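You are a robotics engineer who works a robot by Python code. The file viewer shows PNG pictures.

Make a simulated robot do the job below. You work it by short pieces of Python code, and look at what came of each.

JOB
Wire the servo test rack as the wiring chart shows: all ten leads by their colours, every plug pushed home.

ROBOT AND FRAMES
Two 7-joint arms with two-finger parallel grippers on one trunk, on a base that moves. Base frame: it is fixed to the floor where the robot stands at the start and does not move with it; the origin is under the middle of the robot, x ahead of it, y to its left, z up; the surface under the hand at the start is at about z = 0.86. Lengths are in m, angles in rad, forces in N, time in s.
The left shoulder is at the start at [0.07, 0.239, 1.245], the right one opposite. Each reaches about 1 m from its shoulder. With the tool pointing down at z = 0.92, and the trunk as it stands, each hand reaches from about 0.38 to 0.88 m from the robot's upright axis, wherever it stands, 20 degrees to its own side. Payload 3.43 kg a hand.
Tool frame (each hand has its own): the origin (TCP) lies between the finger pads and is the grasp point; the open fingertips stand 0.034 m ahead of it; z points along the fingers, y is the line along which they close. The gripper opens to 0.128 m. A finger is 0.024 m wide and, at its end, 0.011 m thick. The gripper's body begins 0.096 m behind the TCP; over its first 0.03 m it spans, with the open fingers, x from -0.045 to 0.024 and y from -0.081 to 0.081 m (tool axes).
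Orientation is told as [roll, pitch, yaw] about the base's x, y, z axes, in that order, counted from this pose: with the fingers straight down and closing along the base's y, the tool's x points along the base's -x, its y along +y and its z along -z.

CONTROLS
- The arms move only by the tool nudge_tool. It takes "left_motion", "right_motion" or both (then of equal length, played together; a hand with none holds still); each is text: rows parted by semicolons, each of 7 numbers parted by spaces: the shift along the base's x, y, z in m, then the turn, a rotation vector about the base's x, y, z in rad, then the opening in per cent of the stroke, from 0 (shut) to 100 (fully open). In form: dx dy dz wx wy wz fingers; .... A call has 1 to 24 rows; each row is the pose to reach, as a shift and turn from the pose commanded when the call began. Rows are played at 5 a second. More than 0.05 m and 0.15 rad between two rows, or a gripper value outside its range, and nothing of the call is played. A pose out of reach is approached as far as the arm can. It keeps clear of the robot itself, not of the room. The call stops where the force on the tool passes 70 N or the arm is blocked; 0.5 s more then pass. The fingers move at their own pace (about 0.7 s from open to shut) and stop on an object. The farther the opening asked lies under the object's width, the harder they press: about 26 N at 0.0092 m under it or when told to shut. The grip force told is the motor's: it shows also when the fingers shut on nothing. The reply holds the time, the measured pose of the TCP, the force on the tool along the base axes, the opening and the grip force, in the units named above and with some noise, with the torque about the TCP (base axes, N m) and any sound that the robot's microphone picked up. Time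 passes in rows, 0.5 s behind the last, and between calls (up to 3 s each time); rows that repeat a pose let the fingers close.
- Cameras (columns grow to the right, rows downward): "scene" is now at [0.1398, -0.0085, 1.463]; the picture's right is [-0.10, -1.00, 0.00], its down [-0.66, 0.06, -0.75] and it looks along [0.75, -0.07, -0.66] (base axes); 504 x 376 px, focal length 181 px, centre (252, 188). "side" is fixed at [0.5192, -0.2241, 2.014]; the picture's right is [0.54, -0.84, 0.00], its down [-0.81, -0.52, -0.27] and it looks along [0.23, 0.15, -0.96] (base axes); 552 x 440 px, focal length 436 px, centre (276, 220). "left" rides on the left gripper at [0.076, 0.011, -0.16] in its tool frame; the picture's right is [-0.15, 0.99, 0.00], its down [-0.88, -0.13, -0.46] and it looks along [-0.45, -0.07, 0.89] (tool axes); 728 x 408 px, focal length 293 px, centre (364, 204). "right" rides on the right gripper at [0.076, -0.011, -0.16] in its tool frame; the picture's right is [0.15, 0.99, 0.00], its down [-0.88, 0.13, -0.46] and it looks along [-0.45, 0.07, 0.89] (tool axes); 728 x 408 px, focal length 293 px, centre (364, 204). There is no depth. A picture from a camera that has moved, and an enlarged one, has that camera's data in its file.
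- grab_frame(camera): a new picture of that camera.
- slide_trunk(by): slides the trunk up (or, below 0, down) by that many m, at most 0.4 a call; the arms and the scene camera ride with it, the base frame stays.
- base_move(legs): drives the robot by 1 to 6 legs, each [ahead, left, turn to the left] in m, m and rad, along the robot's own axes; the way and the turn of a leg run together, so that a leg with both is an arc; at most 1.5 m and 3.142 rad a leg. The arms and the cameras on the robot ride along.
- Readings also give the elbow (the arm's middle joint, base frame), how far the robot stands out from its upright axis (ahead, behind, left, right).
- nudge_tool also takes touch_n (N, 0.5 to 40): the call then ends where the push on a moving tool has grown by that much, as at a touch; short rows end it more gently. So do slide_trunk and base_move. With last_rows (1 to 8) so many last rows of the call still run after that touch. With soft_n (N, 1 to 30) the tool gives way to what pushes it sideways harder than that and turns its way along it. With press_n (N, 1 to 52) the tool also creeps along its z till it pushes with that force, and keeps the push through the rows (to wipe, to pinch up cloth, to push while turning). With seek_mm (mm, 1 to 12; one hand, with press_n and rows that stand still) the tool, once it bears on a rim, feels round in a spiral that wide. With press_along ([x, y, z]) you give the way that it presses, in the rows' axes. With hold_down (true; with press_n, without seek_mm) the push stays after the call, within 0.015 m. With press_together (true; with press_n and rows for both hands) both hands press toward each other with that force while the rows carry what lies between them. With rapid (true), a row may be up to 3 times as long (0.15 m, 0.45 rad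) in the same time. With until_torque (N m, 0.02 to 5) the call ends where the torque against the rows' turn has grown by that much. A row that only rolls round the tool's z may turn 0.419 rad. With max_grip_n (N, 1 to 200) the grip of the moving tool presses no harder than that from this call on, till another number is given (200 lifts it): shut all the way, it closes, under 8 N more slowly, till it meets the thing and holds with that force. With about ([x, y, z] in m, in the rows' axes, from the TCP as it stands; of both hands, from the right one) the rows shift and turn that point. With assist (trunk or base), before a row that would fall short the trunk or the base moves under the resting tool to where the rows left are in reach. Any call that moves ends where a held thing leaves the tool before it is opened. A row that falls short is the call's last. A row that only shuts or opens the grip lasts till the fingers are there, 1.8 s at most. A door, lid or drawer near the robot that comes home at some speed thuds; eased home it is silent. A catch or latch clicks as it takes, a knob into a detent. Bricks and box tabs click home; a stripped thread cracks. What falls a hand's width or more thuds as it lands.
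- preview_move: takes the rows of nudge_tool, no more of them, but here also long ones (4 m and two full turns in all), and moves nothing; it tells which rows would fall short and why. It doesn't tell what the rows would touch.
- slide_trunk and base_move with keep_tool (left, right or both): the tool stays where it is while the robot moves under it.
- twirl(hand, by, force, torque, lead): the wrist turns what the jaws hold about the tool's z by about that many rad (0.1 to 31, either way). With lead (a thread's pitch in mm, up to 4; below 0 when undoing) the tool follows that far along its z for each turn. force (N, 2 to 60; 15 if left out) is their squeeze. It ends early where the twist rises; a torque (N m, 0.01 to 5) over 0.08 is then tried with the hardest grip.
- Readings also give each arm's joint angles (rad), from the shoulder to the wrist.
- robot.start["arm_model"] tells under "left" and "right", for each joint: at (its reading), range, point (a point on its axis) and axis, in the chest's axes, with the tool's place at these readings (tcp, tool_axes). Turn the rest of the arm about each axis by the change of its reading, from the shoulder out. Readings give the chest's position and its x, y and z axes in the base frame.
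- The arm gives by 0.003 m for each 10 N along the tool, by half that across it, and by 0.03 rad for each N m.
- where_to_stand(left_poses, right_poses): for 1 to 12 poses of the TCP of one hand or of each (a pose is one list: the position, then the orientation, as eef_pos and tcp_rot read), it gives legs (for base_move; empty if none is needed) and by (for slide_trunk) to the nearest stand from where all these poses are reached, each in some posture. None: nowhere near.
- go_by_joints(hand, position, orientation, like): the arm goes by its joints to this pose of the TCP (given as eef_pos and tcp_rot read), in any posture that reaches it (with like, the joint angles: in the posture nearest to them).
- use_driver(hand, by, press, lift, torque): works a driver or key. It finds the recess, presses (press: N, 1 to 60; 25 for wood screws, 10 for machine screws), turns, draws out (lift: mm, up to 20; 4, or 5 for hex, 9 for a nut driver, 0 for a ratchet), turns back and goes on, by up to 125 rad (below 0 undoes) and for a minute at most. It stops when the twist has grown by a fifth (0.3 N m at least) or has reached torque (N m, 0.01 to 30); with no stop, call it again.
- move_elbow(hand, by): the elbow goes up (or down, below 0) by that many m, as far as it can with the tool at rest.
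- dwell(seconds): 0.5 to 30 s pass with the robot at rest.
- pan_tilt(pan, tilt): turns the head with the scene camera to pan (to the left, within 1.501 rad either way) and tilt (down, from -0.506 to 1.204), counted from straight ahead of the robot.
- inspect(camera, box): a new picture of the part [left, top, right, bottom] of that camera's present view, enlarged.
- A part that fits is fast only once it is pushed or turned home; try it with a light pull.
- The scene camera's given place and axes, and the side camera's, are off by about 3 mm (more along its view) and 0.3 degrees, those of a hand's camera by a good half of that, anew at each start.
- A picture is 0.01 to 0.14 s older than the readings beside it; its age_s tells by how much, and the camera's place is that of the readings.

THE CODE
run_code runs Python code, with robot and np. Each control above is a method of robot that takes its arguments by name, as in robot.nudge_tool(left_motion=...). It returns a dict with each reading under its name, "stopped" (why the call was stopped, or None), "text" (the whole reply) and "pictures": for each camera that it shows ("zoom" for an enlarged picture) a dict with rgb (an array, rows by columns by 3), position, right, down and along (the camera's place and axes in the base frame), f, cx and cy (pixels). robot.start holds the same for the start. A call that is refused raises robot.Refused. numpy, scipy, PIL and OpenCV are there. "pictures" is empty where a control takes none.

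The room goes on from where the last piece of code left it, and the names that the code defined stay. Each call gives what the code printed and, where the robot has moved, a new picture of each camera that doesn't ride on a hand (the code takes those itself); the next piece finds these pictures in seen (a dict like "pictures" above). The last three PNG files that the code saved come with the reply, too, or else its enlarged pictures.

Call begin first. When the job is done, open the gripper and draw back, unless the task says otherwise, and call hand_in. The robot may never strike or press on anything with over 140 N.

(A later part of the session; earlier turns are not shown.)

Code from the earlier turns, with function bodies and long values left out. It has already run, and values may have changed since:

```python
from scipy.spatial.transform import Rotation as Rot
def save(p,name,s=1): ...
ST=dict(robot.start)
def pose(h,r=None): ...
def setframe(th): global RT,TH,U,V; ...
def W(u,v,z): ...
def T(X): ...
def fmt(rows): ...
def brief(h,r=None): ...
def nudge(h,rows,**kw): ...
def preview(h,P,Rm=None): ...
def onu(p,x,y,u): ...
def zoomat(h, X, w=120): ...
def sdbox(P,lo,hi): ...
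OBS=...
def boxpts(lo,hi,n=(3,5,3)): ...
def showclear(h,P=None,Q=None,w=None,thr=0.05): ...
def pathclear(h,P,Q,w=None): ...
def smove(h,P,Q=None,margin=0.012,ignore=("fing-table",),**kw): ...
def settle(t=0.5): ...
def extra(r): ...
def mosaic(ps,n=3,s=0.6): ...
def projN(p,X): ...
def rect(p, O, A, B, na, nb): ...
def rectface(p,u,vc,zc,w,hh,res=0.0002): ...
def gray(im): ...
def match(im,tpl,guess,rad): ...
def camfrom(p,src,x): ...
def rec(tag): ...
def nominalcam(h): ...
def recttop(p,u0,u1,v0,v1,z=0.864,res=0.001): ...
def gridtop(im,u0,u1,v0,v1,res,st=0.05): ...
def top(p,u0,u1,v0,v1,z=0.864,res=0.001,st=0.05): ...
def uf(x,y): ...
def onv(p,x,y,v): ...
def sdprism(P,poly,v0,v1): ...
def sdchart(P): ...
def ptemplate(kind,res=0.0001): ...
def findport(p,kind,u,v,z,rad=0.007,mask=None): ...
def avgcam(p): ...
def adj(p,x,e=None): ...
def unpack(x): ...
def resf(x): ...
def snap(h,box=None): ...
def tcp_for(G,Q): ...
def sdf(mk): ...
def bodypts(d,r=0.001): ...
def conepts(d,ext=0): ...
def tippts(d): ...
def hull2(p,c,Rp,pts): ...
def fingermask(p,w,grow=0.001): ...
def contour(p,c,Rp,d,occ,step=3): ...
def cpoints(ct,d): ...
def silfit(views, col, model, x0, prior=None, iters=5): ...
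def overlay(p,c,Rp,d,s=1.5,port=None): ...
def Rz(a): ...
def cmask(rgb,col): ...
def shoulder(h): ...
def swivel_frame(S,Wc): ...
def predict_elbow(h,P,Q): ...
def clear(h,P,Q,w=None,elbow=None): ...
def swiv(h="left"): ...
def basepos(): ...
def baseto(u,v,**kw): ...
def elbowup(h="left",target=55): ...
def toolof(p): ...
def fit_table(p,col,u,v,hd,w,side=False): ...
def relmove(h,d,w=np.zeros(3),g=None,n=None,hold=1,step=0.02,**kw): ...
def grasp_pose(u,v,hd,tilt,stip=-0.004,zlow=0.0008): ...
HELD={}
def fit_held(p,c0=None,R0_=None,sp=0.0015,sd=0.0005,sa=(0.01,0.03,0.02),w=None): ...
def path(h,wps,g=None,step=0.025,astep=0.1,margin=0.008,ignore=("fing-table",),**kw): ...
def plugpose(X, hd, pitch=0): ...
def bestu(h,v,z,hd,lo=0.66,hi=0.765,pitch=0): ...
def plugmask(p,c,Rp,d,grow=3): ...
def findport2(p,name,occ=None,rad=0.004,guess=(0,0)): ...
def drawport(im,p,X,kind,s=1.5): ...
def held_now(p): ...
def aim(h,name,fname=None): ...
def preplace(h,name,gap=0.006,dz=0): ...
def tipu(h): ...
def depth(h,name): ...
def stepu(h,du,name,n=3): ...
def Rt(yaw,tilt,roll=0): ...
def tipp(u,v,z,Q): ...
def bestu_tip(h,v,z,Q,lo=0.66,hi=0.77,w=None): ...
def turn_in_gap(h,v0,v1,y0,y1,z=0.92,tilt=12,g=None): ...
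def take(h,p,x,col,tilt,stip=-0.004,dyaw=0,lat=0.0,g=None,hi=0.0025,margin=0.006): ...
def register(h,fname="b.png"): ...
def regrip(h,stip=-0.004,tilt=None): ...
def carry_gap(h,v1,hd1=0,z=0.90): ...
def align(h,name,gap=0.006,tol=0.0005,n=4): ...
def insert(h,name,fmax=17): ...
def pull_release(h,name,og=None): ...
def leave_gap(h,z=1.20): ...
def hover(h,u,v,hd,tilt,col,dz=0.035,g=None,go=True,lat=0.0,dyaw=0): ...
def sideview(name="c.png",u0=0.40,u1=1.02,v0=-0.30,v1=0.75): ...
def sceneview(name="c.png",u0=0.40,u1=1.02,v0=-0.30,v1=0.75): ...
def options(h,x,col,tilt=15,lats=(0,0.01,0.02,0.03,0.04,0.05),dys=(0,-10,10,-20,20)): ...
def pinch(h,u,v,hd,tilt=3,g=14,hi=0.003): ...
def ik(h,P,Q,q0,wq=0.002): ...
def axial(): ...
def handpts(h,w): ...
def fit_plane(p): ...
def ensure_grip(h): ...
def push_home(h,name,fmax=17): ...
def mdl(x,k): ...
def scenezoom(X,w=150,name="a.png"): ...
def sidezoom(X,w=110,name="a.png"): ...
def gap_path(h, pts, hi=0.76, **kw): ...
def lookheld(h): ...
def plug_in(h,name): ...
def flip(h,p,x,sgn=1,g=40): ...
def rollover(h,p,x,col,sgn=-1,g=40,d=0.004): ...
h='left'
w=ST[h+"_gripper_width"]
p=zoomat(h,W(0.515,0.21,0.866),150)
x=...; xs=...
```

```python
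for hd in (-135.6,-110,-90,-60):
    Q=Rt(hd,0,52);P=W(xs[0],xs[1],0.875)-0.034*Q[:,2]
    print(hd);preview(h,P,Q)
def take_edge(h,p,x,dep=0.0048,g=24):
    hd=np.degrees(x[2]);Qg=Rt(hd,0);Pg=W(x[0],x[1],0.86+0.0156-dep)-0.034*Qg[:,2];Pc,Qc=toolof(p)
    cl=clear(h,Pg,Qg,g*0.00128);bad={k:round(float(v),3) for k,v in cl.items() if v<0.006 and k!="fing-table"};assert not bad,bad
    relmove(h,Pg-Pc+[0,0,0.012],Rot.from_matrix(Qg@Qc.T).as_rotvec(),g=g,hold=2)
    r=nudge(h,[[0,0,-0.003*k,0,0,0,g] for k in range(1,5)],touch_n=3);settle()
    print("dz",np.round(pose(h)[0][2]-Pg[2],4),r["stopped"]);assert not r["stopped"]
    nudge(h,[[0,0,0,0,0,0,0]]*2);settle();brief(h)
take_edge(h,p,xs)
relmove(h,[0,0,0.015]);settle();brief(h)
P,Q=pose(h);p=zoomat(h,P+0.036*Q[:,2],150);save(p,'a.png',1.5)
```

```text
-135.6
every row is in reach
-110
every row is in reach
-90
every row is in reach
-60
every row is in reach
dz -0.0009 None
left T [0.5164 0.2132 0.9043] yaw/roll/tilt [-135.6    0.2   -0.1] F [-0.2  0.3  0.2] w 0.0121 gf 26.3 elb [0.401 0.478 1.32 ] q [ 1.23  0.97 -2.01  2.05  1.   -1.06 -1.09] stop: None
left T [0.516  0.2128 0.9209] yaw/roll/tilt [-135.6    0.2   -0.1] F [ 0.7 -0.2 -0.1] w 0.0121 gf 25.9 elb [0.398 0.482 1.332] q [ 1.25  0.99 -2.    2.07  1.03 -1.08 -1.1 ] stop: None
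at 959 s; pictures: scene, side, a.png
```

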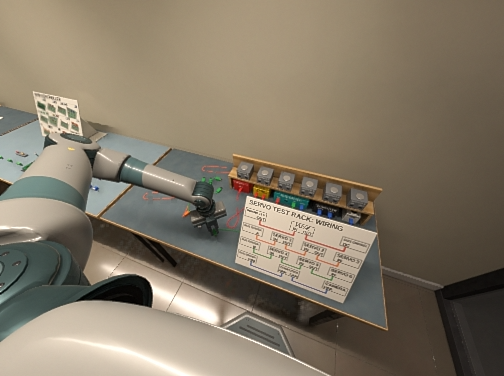

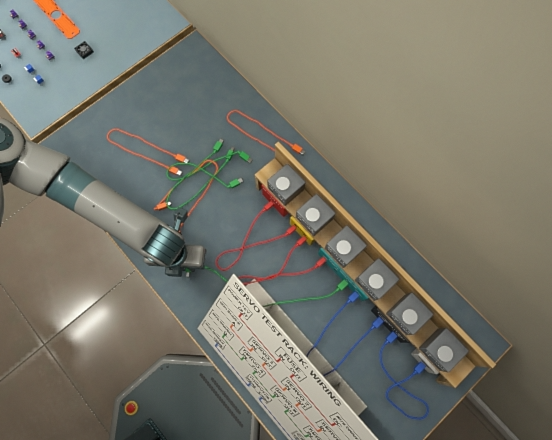

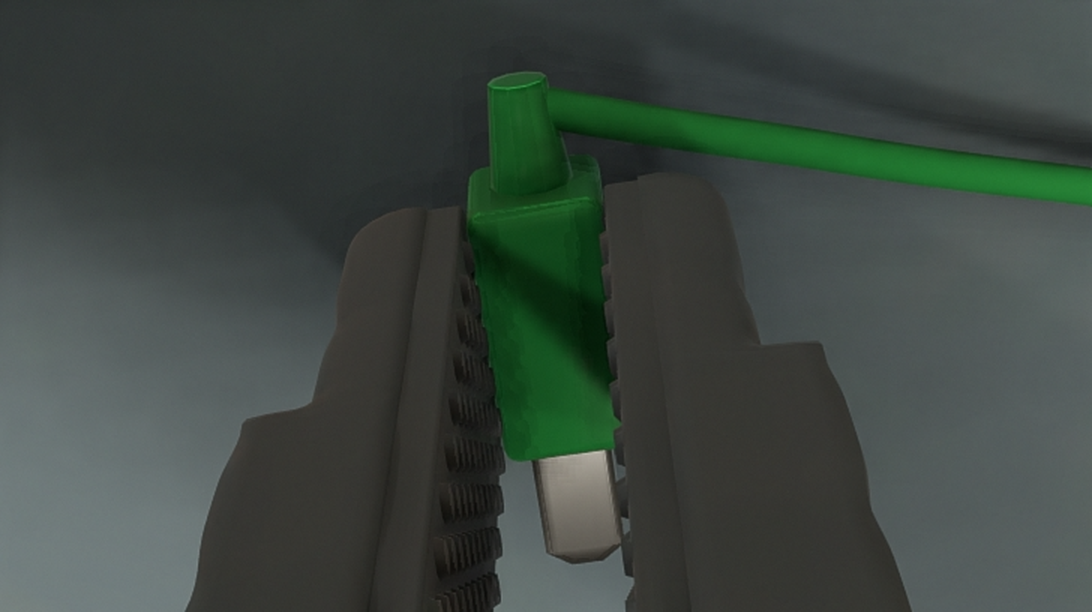

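```python
def lay_flat(h,u,v,hd,ro=55,col='green'):
    Q=Rt(hd,0,ro)
    P0,Q0=pose(h);t0=T(P0+0.034*Q0[:,2])
    path(h,[tipp(t0[0],t0[1],max(t0[2],0.895),Q0),tipp(u,v,0.895,Rt(hd,0)),tipp(u,v,0.895,Q),tipp(u,v,0.884,Q)]);settle()
    showclear(h,thr=0.04)
    r=nudge(h,[[0,0,-0.002*k,0,0,0,0] for k in range(1,10)],touch_n=2)
    P,Q=pose(h);t=T(P+0.034*Q[:,2]);print("tip",np.round(t,4),r["stopped"] is not None);showclear(h,thr=0.04)
    assert r["stopped"]
    lean=-Q[:,2].copy();lean[2]=0;lean/=np.linalg.norm(lean)
    yup=Q[:,1]*np.sign(Q[2,1]);g=(0.0121+0.0035)/0.00128
    b=yup*0.0017+[0,0,0.0005]
    rows=[list(b)+[0,0,0,g]]*3+[list(b+lean*0.002*k+[0,0,0.0001*k])+[0,0,0,g] for k in range(1,11)]+[list(b+lean*0.022+[0,0,0.012])+[0,0,0,g],list(b+lean*0.022+[0,0,0.03])+[0,0,0,g]]
    nudge(h,rows);brief(h)
    return t,lean
t,lean=lay_flat(h,0.515,0.20,-100)
path(h,[tipp(t[0],t[1],0.905,Rt(-100,10))],g=25);settle()
p=zoomat(h,W(t[0],t[1],0.868),170);save(p,'a.png',1.5)
```

```text
left T [0.4872 0.2056 0.9031] yaw/roll/tilt [-100.    55.2   -0. ] F [ 0.  -0.9  0. ] w 0.0121 gf 25.4 elb [0.26  0.511 1.235] q [ 0.55  1.12 -1.82  2.17 -0.74 -1.08  0.34] stop: None
  clear: {'fing-table': 0.009, 'body-table': 0.031}
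  | stopped in row 7 (left hand): the force on the tool changed by as much as was asked; the commanded pose now lies on the row's line, as far along as the tool got
tip [0.5162 0.2    0.8733] True
  clear: {'fing-table': -0.001, 'body-table': 0.021}
left T [0.4662 0.2076 0.9246] yaw/roll/tilt [-100.1   54.9   -0.2] F [-0.4 -0.2 -0.8] w 0.016 gf 0.1 elb [0.247 0.521 1.248] q [ 0.52  1.17 -1.81  2.26 -0.76 -1.11  0.3 ] stop: None
left T [0.5175 0.2063 0.9397] yaw/roll/tilt [-100.     0.3   10.3] F [ 0.3  0.9 -0.3] w 0.0321 gf 0.1 elb [0.373 0.498 1.342] q [ 1.27  1.07 -1.96  2.06  1.21 -0.94 -0.67] stop: None
at 973 s; pictures: scene, side, a.png
```

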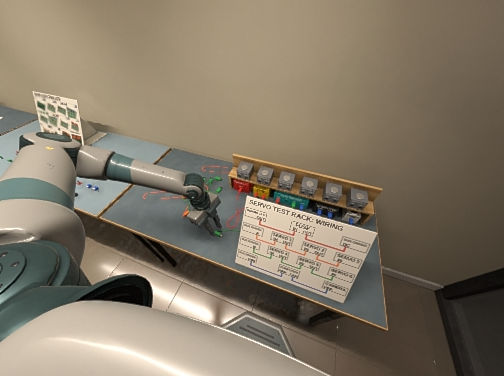

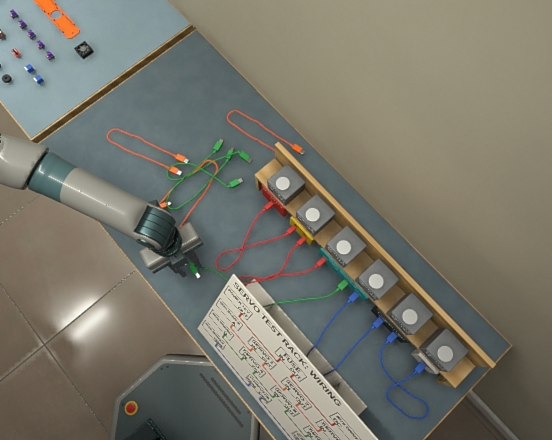

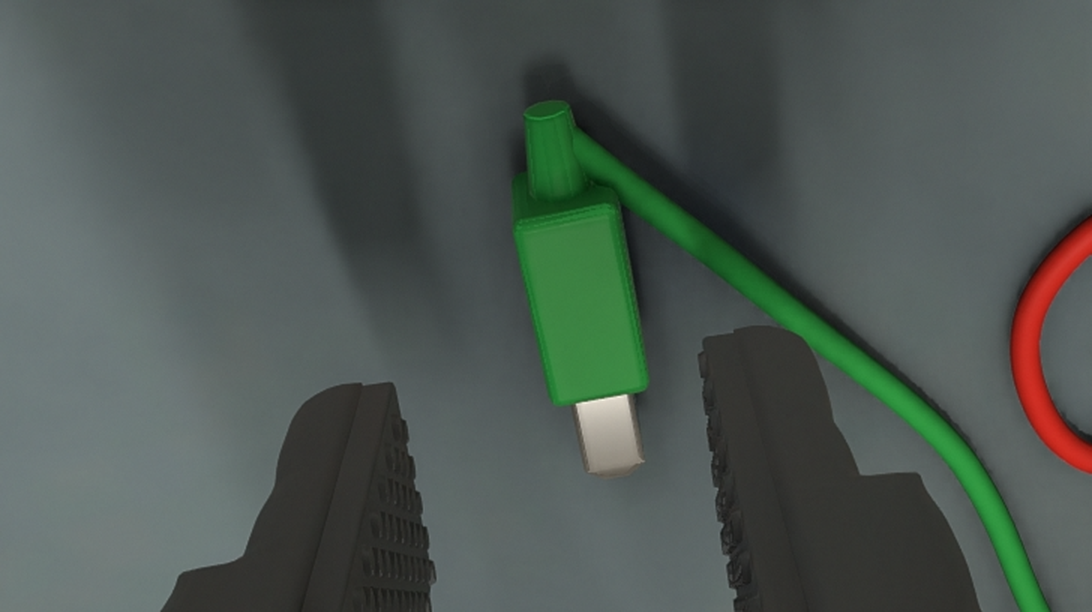

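```python
def findplug(p,col,u,v,hd,w=None,rad=0.008):
    w=w or ST[p["hand"]+"_gripper_width"];out=[]
    import io,contextlib
    for sd_ in (False,True):
        best=None
        for du,dv in [(0,0),(rad,0),(-rad,0),(0,rad),(0,-rad)]:
            try:
                with contextlib.redirect_stdout(io.StringIO()): x,q,M=fit_table(p,col,u+du,v+dv,hd,w,side=sd_)
            except Exception as e: continue
            if best is None or q>best[1]: best=(x,q,M)
            if q>0.85: break
        out.append(best);print("side" if sd_ else "flat",np.round(best[0][:2],4),round(np.degrees(best[0][2]),1),"q",round(best[1],2))
    k=int(out[1][1]>out[0][1]);save(overlay(p,*out[k][2]),"a.png");return out[k][0],k==0
x,flat=findplug(p,'green',0.518,0.2,-100)
```

```text
flat [0.5232 0.2005] -97.3 q 0.49
side [0.5222 0.2025] -97.6 q 0.88
at 973 s; pictures: a.png
```

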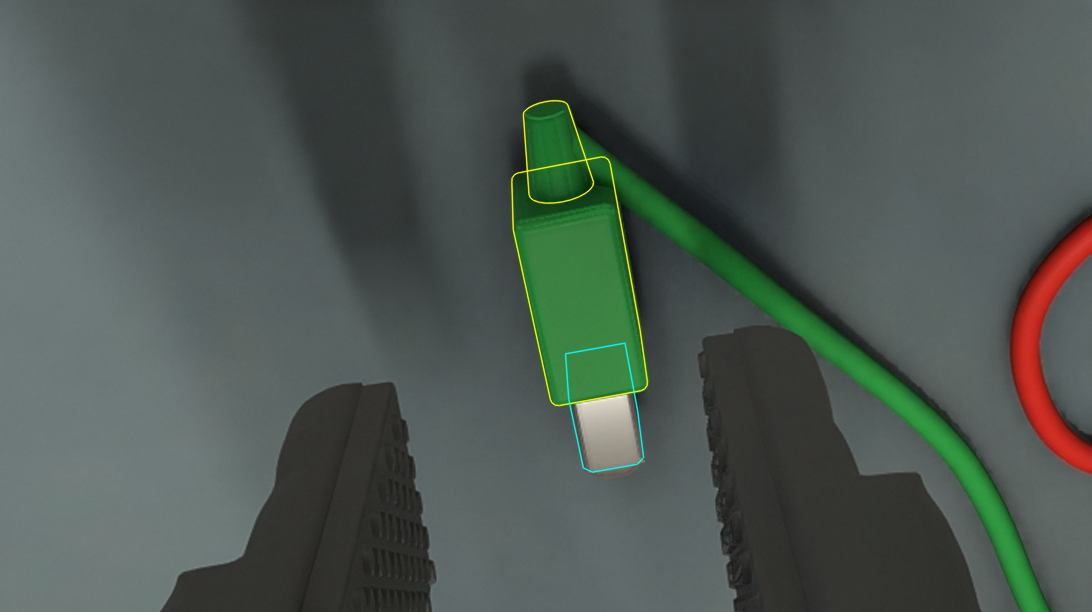

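```python
def lay_flat(h,u,v,hd,ro=46,col='green',op=0.0022):
    Q=Rt(hd,0,ro)
    P0,Q0=pose(h);t0=T(P0+0.034*Q0[:,2])
    path(h,[tipp(t0[0],t0[1],max(t0[2],0.892),Q0),tipp(u,v,0.892,Rt(hd,0)),tipp(u,v,0.892,Q),tipp(u,v,0.882,Q)]);settle()
    r=nudge(h,[[0,0,-0.0015*k,0,0,0,0] for k in range(1,11)],touch_n=2)
    P,Q=pose(h);t=T(P+0.034*Q[:,2]);print("tip",np.round(t,4),r["stopped"] is not None,"finger alone would touch at",round(0.8593+0.01705*abs(np.sin(np.radians(ro))),4))
    assert r["stopped"]
    lean=-Q[:,2].copy();lean[2]=0;lean/=np.linalg.norm(lean)
    g=(0.0121+op)/0.00128;b=np.array([0,0,0.0006])
    rows=[list(b)+[0,0,0,g]]*4+[list(b+lean*0.002*k)+[0,0,0,g] for k in range(1,14)]+[list(b+lean*0.028+[0,0,0.012])+[0,0,0,g],list(b+lean*0.028+[0,0,0.03])+[0,0,0,g]]
    nudge(h,rows);brief(h)
    return t,lean
p=zoomat(h,W(x[0],x[1],0.868),150);x,flat=findplug(p,'green',x[0],x[1],np.degrees(x[2]))
take_edge(h,p,x,dep=0.0034,g=20)
assert ST[h+"_gripper_width"]>0.010
t,lean=lay_flat(h,0.52,0.195,-105)
path(h,[tipp(t[0]-0.008,t[1],0.905,Rt(-105,10))],g=25);settle()
p=zoomat(h,W(t[0]-0.008,t[1],0.868),170);x,flat=findplug(p,'green',t[0]-0.008,t[1],-105)
```

```text
flat [0.5232 0.2005] -97.5 q 0.48
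side [0.5222 0.2025] -97.6 q 0.87
dz -0.0004 None
left T [0.5202 0.2018 0.9054] yaw/roll/tilt [-97.4  -0.2  -0.2] F [ 0.5 -0.1 -0.8] w 0.012 gf 25.8 elb [0.405 0.471 1.316] q [ 1.22  0.95 -1.98  2.04  1.02 -1.09 -0.43] stop: None
left T [0.4978 0.2016 0.9063] yaw/roll/tilt [-104.8   46.     0.2] F [-0.4  1.4 -0.7] w 0.012 gf 26.3 elb [0.279 0.52  1.264] q [ 0.71  1.16 -1.87  2.22 -0.46 -0.94  0.16] stop: None
  | stopped in row 9 (left hand): the force on the tool changed by as much as was asked; the commanded pose now lies on the row's line, as far along as the tool got
tip [0.5211 0.1954 0.8724] True finger alone would touch at 0.8716
left T [0.4696 0.2089 0.9272] yaw/roll/tilt [-105.1   46.3   -0.1] F [-0.4 -0.1  0.1] w 0.0142 gf 0.0 elb [0.257 0.531 1.276] q [ 0.66  1.22 -1.86  2.3  -0.5  -0.97  0.14] stop: None
left T [0.5163 0.2018 0.9376] yaw/roll/tilt [-105.1    0.1   10. ] F [ 0.  -0.9  0.1] w 0.0321 gf 0.0 elb [0.384 0.496 1.348] q [ 1.33  1.04 -2.03  2.06  1.23 -0.92 -0.74] stop: None
flat [0.52   0.2016] -103.2 q 0.87
side [0.5216 0.2032] -100.6 q 0.4
at 991 s; pictures: scene, side, a.png
```

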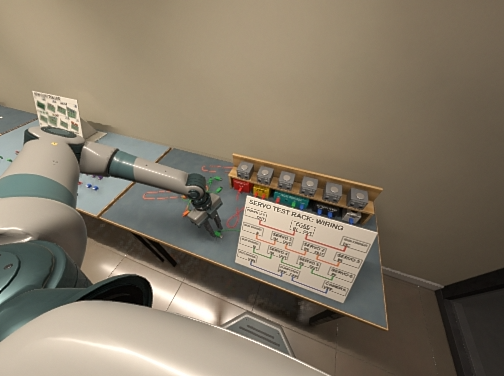

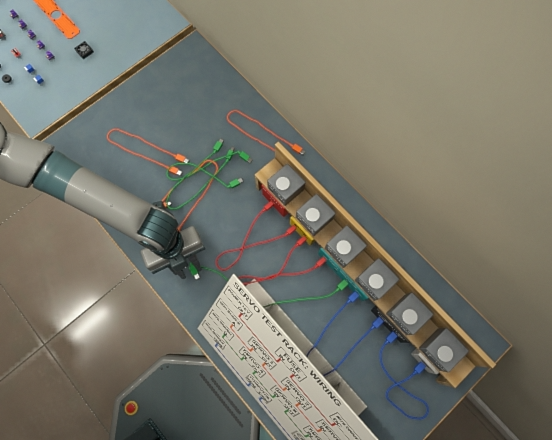

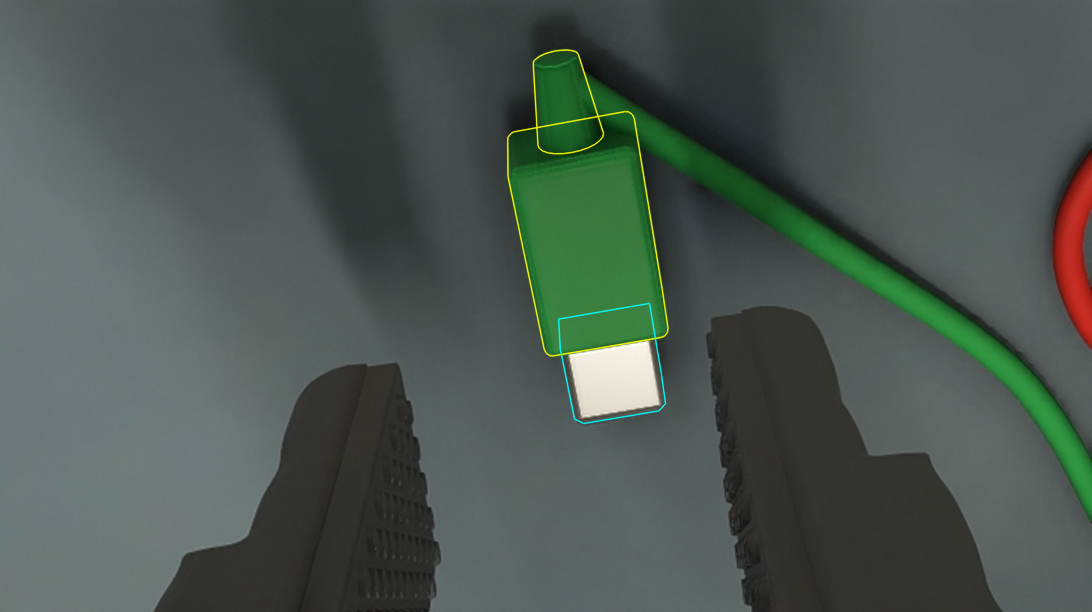

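```python
def shift_plug(h,p,x,u,v,hd1,fwd=0.007,zt=0.0055,g=20):
    # shallow grip on the front part, set down at (u,v,hd1)
    hd=np.degrees(x[2]);a=np.array([np.cos(x[2]),np.sin(x[2])]);x2=np.r_[x[:2]+fwd*a,x[2]]
    take_edge(h,p,x2,dep=0.0156-zt,g=g);assert ST[h+"_gripper_width"]>0.011
    a1=np.array([np.cos(np.radians(hd1)),np.sin(np.radians(hd1))]);c=np.array([u,v])+fwd*a1
    n=max(1,int(np.ceil(abs(hd1-hd)/40)))
    wp=[tipp(x2[0],x2[1],0.86+zt+0.015,Rt(hd,0))]+[tipp(*(x2[:2]+(c-x2[:2])*k/n),0.86+zt+0.015,Rt(hd+(hd1-hd)*k/n,0)) for k in range(1,n+1)]+[tipp(*c,0.86+zt+0.005,Rt(hd1,0))]
    path(h,wp);settle()
    r=nudge(h,[[0,0,-0.002*k,0,0,0,0] for k in range(1,6)],touch_n=2);print("touch",bool(r["stopped"]),np.round(T(pose(h)[0])[2]-0.034-0.86-zt,4))
    nudge(h,[[0,0,0,0,0,0,22]]*2+[[0,0,0.012,0,0,0,22],[0,0,0.03,0,0,0,22]])
shift_plug(h,p,x,0.515,0.195,-165)
p,x=hover(h,0.515,0.195,-165,8,'green',dz=0.03)
```

```text
dz 0.0001 None
left T [0.5173 0.1939 0.8992] yaw/roll/tilt [-103.3   -0.2    0.1] F [0.7 0.8 0.1] w 0.0151 gf 25.4 elb [0.42  0.459 1.322] q [ 1.26  0.92 -2.05  2.04  1.01 -1.05 -0.48] stop: None
left T [0.509  0.1931 0.9061] yaw/roll/tilt [-165.2   -0.3    0.3] F [ 0.2  0.7 -0.4] w 0.0151 gf 25.8 elb [0.435 0.456 1.34 ] q [ 1.37  0.89 -2.19  2.08  1.01 -0.99 -1.48] stop: None
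  | stopped in row 5 (left hand): the force on the tool changed by as much as was asked; the commanded pose now lies on the row's line, as far along as the tool got
touch True -0.0004
left T [0.5232 0.1979 0.9262] yaw/roll/tilt [-164.7   -0.5    7.8] F [ 0.  -0.4  0.4] w 0.0322 gf 0.0 elb [0.438 0.46  1.353] q [ 1.4   0.9  -2.12  1.99  1.3  -1.03 -1.72] stop: None
plug on table u,v,hd [0.5212 0.2038] -123.5 q 0.88
at 1004 s; pictures: scene, side, a.png
```

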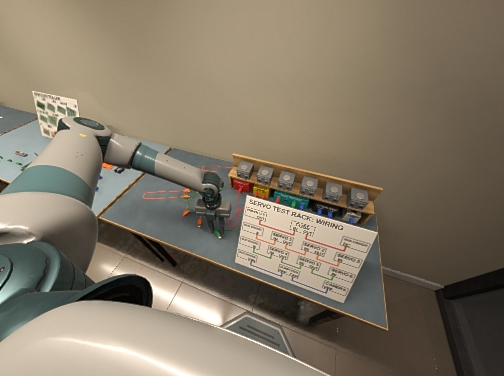

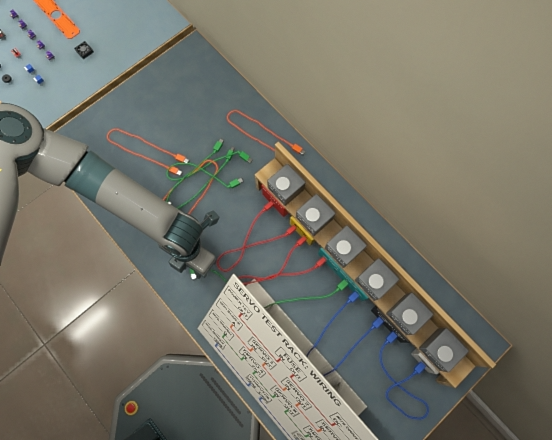

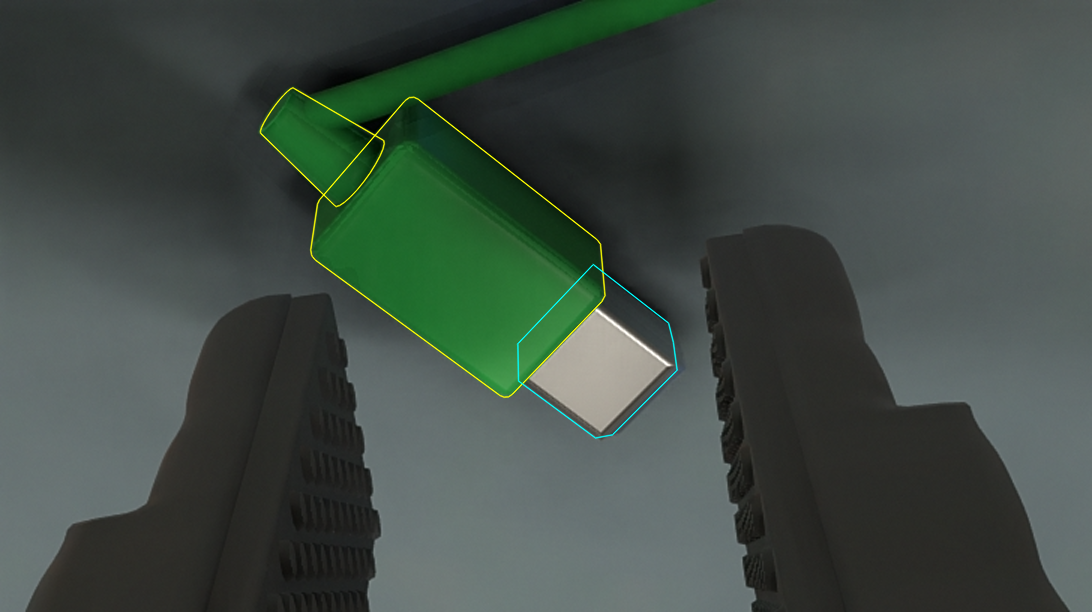

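```python
shift_plug(h,p,x,0.509,0.223,-172)
p,x=hover(h,0.509,0.223,-172,8,'green',dz=0.03)
```

```text
dz -0.0013 None
left T [0.5155 0.1989 0.8991] yaw/roll/tilt [-123.8    0.1   -0.2] F [-0.9  0.6  0.1] w 0.015 gf 25.8 elb [0.411 0.463 1.313] q [ 1.23  0.93 -2.01  2.05  1.   -1.07 -0.85] stop: None
left T [0.502  0.2211 0.9051] yaw/roll/tilt [-171.9   -0.1    0.2] F [-1.2  0.4  0.4] w 0.0151 gf 26.2 elb [0.404 0.48  1.338] q [ 1.31  0.98 -2.13  2.08  1.   -1.   -1.69] stop: None
  | stopped in row 5 (left hand): the force on the tool changed by as much as was asked; the commanded pose now lies on the row's line, as far along as the tool got
touch True -0.0017
left T [0.5173 0.2233 0.927 ] yaw/roll/tilt [-172.     0.1    7.9] F [-0.5 -0.   0.6] w 0.0319 gf 0.1 elb [0.416 0.476 1.355] q [ 1.38  0.96 -2.11  1.99  1.29 -1.04 -1.89] stop: None
plug on table u,v,hd [0.5095 0.2219] -171.6 q 0.93
at 1018 s; pictures: scene, side, a.png
```

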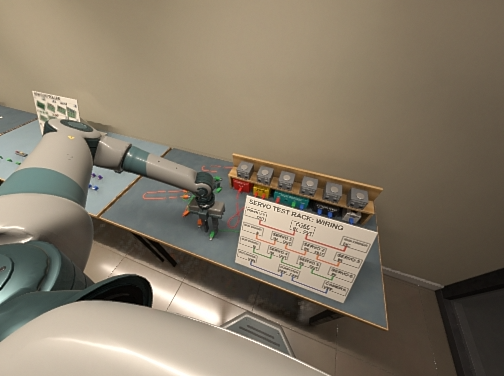

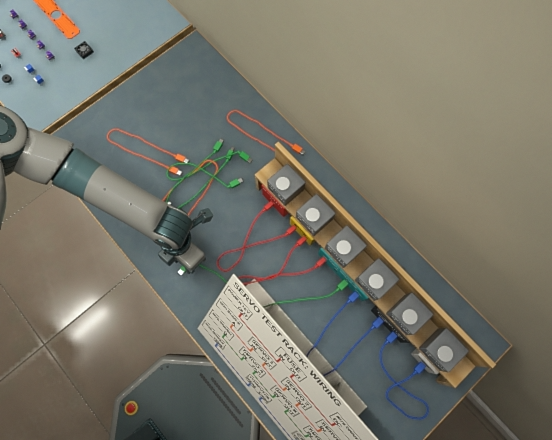

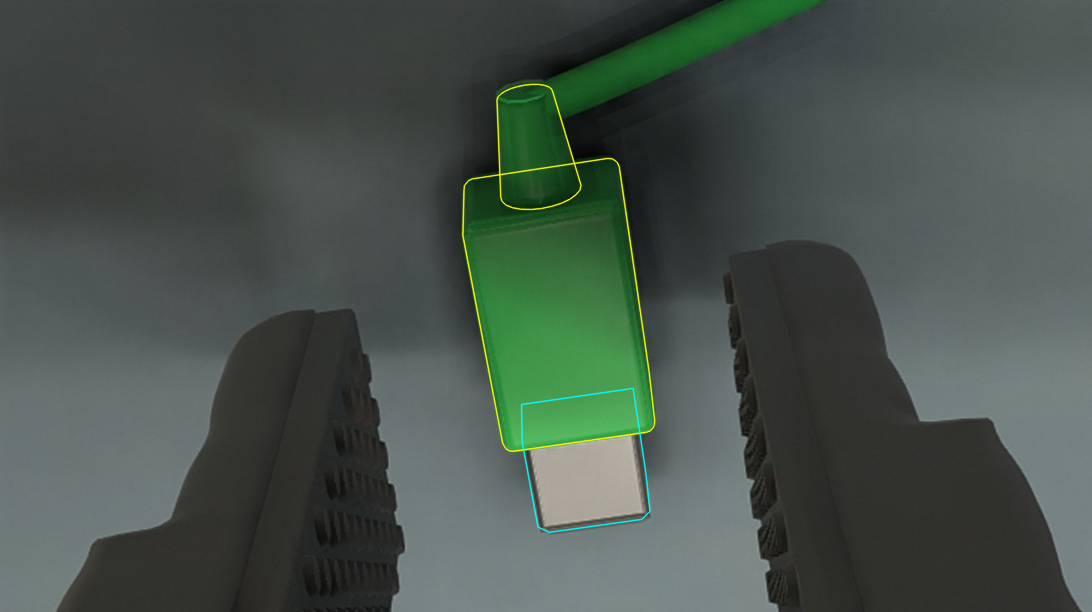

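```python
take(h,p,x,'green',8);ensure_grip(h)
for gap in (0.03,0.009,-0.012):
    P,Q=preplace(h,'S4I',gap);print(gap,np.round(T(P),3));showclear(h,P,Q,thr=0.05)
print(list(OBS.keys()))
print(basepos(), ST.keys())
```

```text
| stopped in row 10 (left hand): the force on the tool changed by as much as was asked; the commanded pose now lies on the row's line, as far along as the tool got
touch dz mm -0.6
left T [0.5184 0.2248 0.8957] yaw/roll/tilt [-171.3   -0.1    8.2] F [ 0.5  1.2 -0.2] w 0.0148 gf 26.2 elb [0.419 0.466 1.336] q [ 1.32  0.93 -2.11  1.92  1.26 -1.   -1.9 ] stop: None
along its axis mm [-0.8   0.23] q 0.81
in hand: shift mm (plug axes) [-0.04  0.21  0.05] turn deg [-0.  -0.1 -0.2] q 0.81
axial mm 3.2 w 0.0148
0.03 [ 0.732 -0.218  1.013]
  clear: {'fing-rack': 0.045, 'cam-chart': 0.031}
0.009 [ 0.753 -0.218  1.013]
  clear: {'fing-rack': 0.024, 'cam-chart': 0.048}
-0.012 [ 0.774 -0.218  1.013]
  clear: {'fing-rack': 0.003}
['chart', 'rack', 'wall']
(array([ 0.0845, -0.1019]), np.float64(0.005526034059121054)) dict_keys(['stopped', 'text', 't', 'left_eef_pos', 'left_tcp_rot', 'left_wrist_force', 'left_wrist_torque', 'left_gripper_width', 'left_grasp_force', 'left_joint angles', 'left_elbow', 'right_eef_pos', 'right_tcp_rot', 'right_wrist_force', 'right_wrist_torque', 'right_gripper_width', 'right_grasp_force', 'right_joint angles', 'right_elbow', 'trunk travel left (down, up)', 'robot x, y, heading', 'stands out', 'chest position', 'chest axes', 'head pan, tilt', 'pictures', 'arm_model', "left joints allow a turn about the tool's z of", 'left_mean force', 'right_mean force', "right joints allow a turn about the tool's z of", 'stopped in row 11 (left hand)', 'stopped in row 8 (left hand)', 'stopped in row 9 (left hand)', 'heard', 'stopped in row 10 (left hand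)', 'left hand out of reach, approached as far as the arm can', 'stopped in row 13 (left hand)', 'stopped in row 6 (left hand)', 'stopped in row 7 (left hand)', 'stopped in row 5 (left hand)'])
at 1022 s; pictures: scene, side, b.png
```

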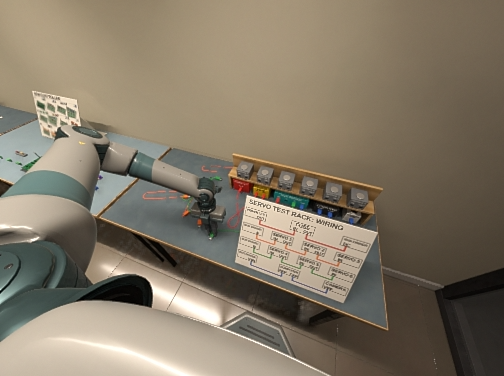

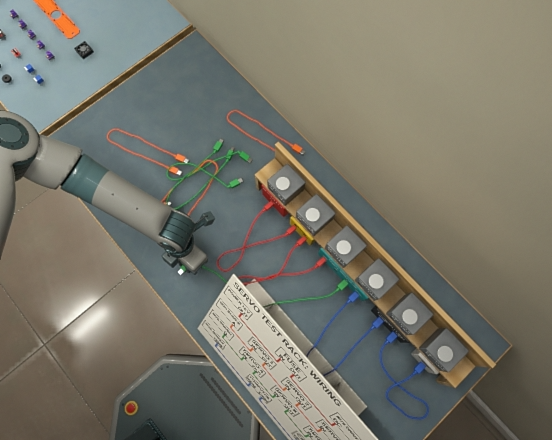

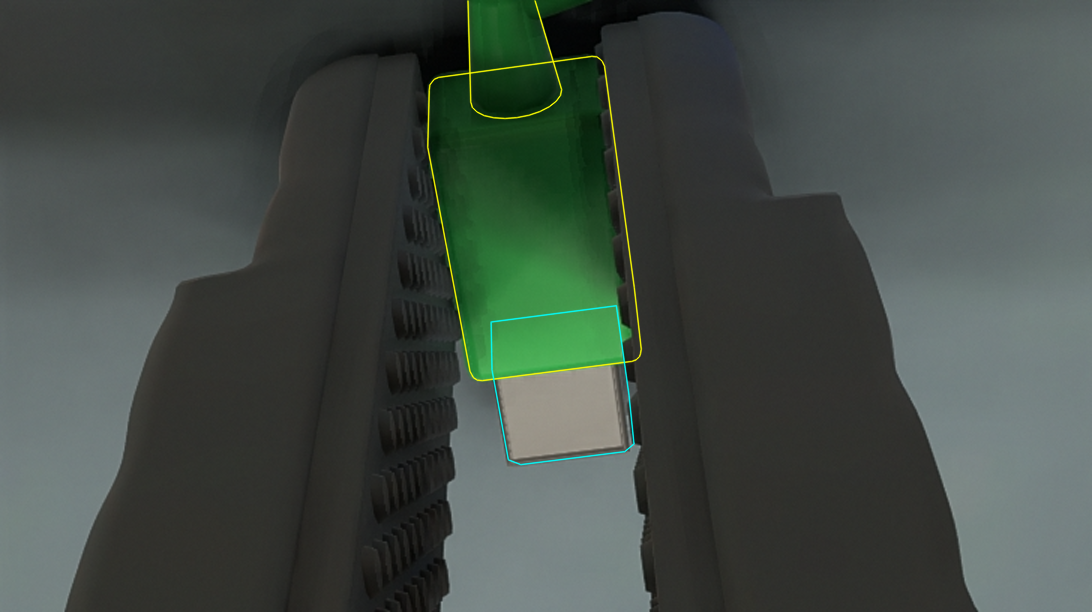

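```python
path(h,[plugpose((0.515,0.218,0.89),-172),plugpose((0.60,0.21,0.93),-135),plugpose((0.68,0.20,0.97),-70),plugpose((0.73,0.19,1.0),0)],margin=0.012)
elbowup();showclear(h)
save(snap(h),'a.png',1.5);z=sideview('c.png',v0=-0.45,v1=0.6)
```

```text
left T [0.7224 0.1893 1.0285] yaw/roll/tilt [-0.2  0.   7.4] F [-0.4 -0.2 -0.4] w 0.0148 gf 26.3 elb [0.472 0.429 1.379] q [ 1.47  0.8  -1.84  1.7   1.33 -1.17  0.96] stop: None
swivel 55.9 [ 1.76  0.68 -2.33  1.7   1.52 -0.85  1.02]
  clear: {}
at 1032 s; pictures: scene, side, a.png, c.png
```

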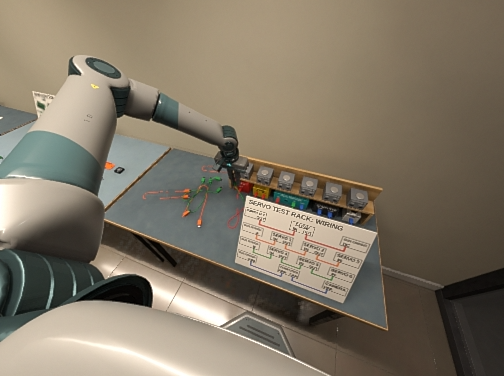

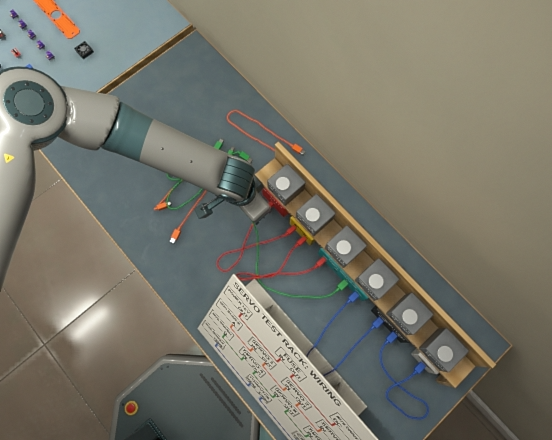

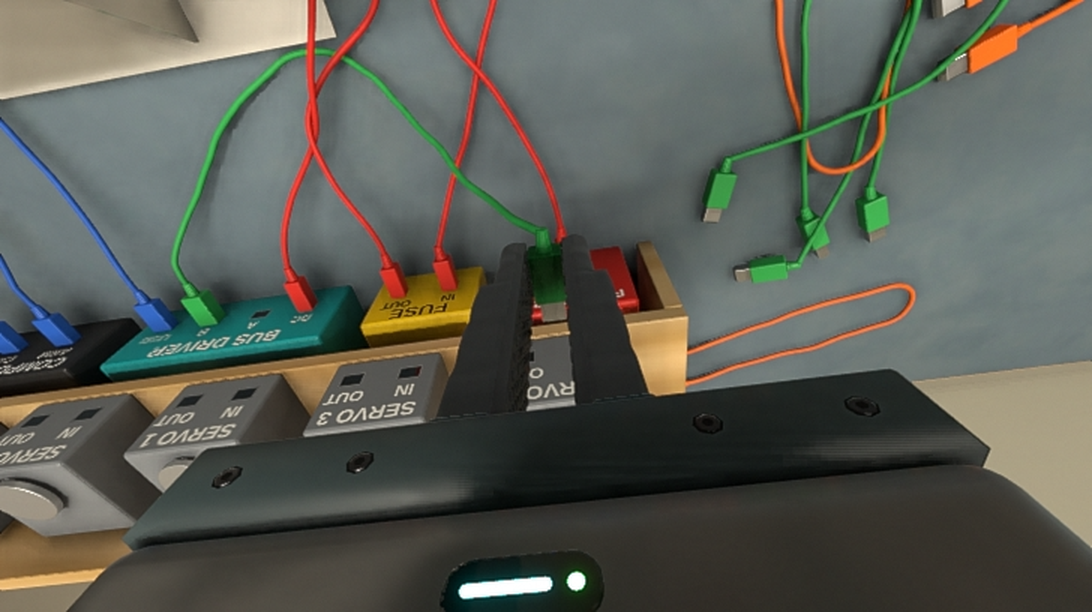

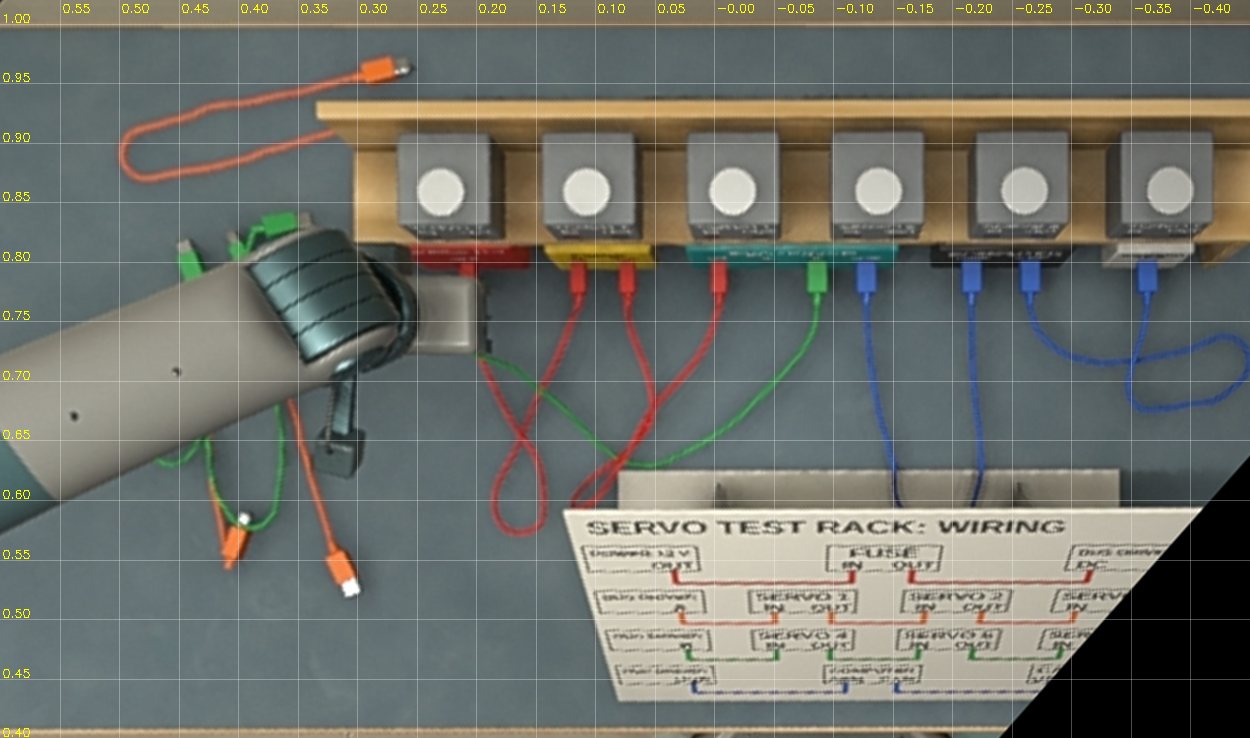

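```python
path(h,[plugpose((0.66,0.205,0.95),-30),plugpose((0.575,0.205,0.93),-50)],margin=0.012,step=0.015)
save(snap(h),'a.png',1.5)
path(h,[plugpose((0.575,0.195,1.0),-50),plugpose((0.59,0.17,1.08),-50)],margin=0.012,step=0.012)
settle();save(snap(h),'b.png',1.5);z=sideview('c.png',v0=-0.45,v1=0.6)
```

```text
left T [0.5699 0.2119 0.9608] yaw/roll/tilt [-49.7   0.2   8.1] F [-0.5 -0.4  0.7] w 0.0147 gf 26.4 elb [0.408 0.482 1.384] q [ 1.49  1.   -2.16  2.04  1.13 -0.89  0.34] stop: None
left T [0.5853 0.177  1.1085] yaw/roll/tilt [-50.1  -0.3   7.9] F [ 0.2 -0.  -0.4] w 0.0147 gf 26.0 elb [0.409 0.484 1.452] q [ 1.75  1.   -2.04  2.18  1.42 -1.12  0.31] stop: None
at 1039 s; pictures: scene, side, a.png, b.png, c.png
```

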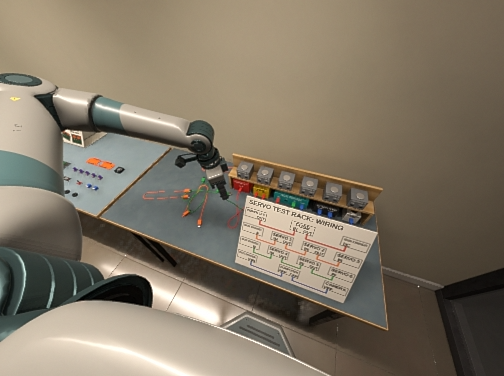

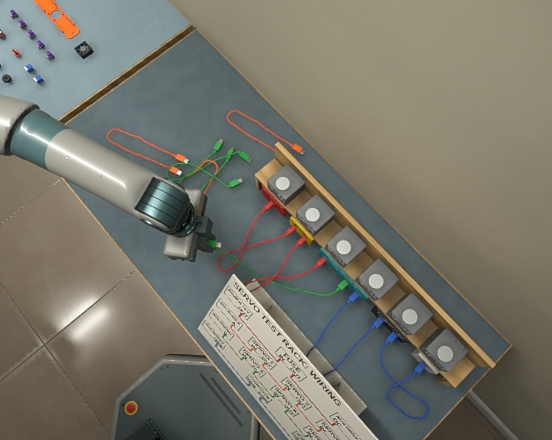

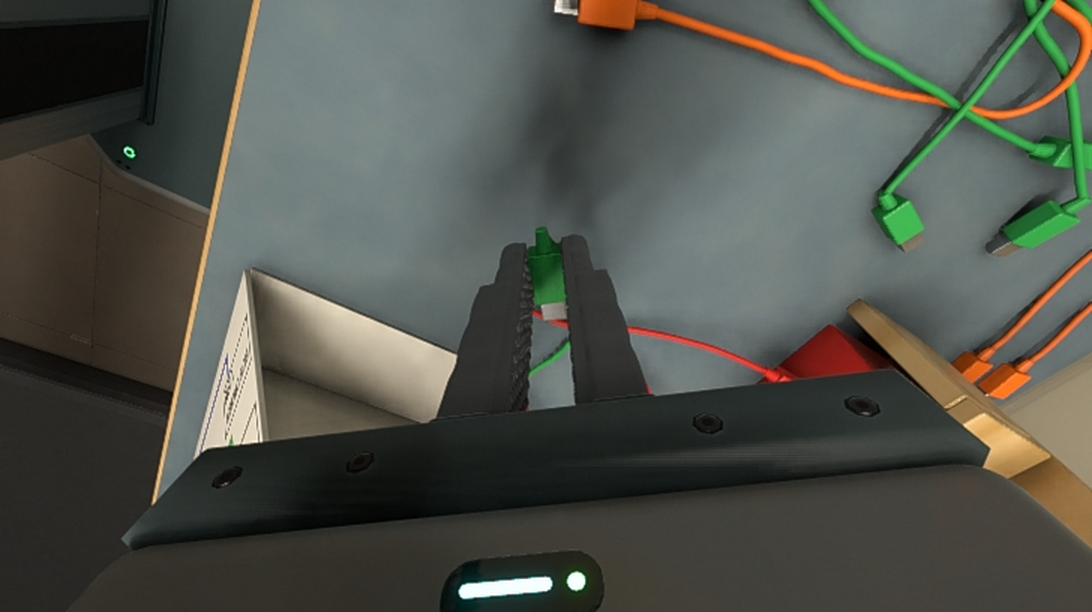

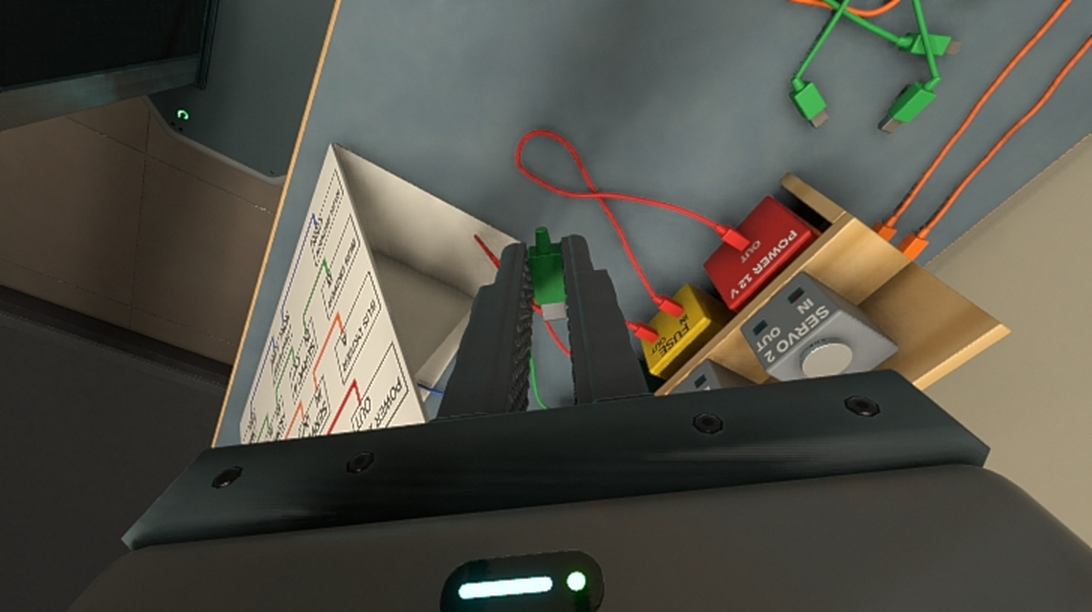

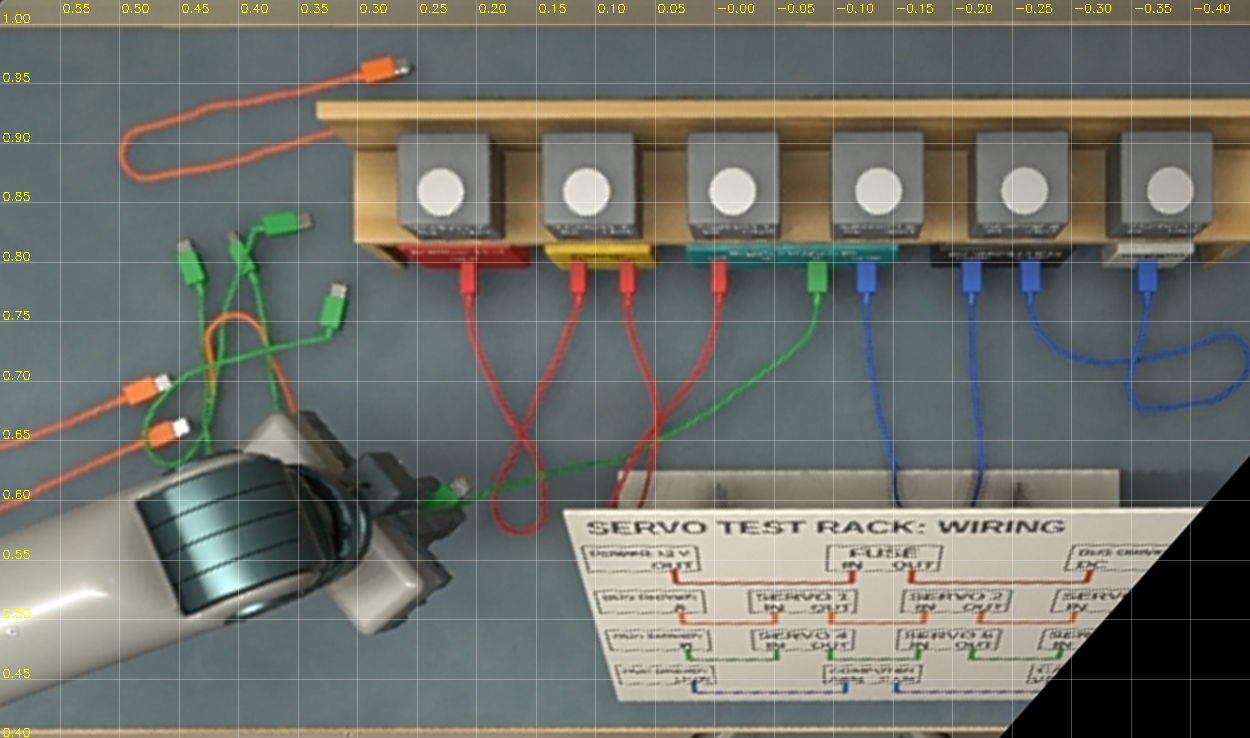

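```python
z=sidezoom((0.64,0.06,0.88),80,'a.png')
P,Q=pose(h);c=T(P+Q@HELD['c'])
path(h,[plugpose((0.60,0.165,1.10),-100),plugpose((0.60,0.155,1.12),-150)],margin=0.012);settle()
save(snap(h),'b.png',1.5);p=zoomat(h,W(0.64,0.05,0.88),260);save(p,'c.png',1.5)
```

```text
left T [0.6064 0.1586 1.1505] yaw/roll/tilt [-150.     0.1    8.1] F [-0.6  0.8  0.4] w 0.0147 gf 25.8 elb [0.45  0.449 1.47 ] q [ 1.8   0.87 -1.97  1.98  1.76 -1.3  -1.58] stop: None
at 1044 s; pictures: scene, side, a.png, b.png, c.png
```

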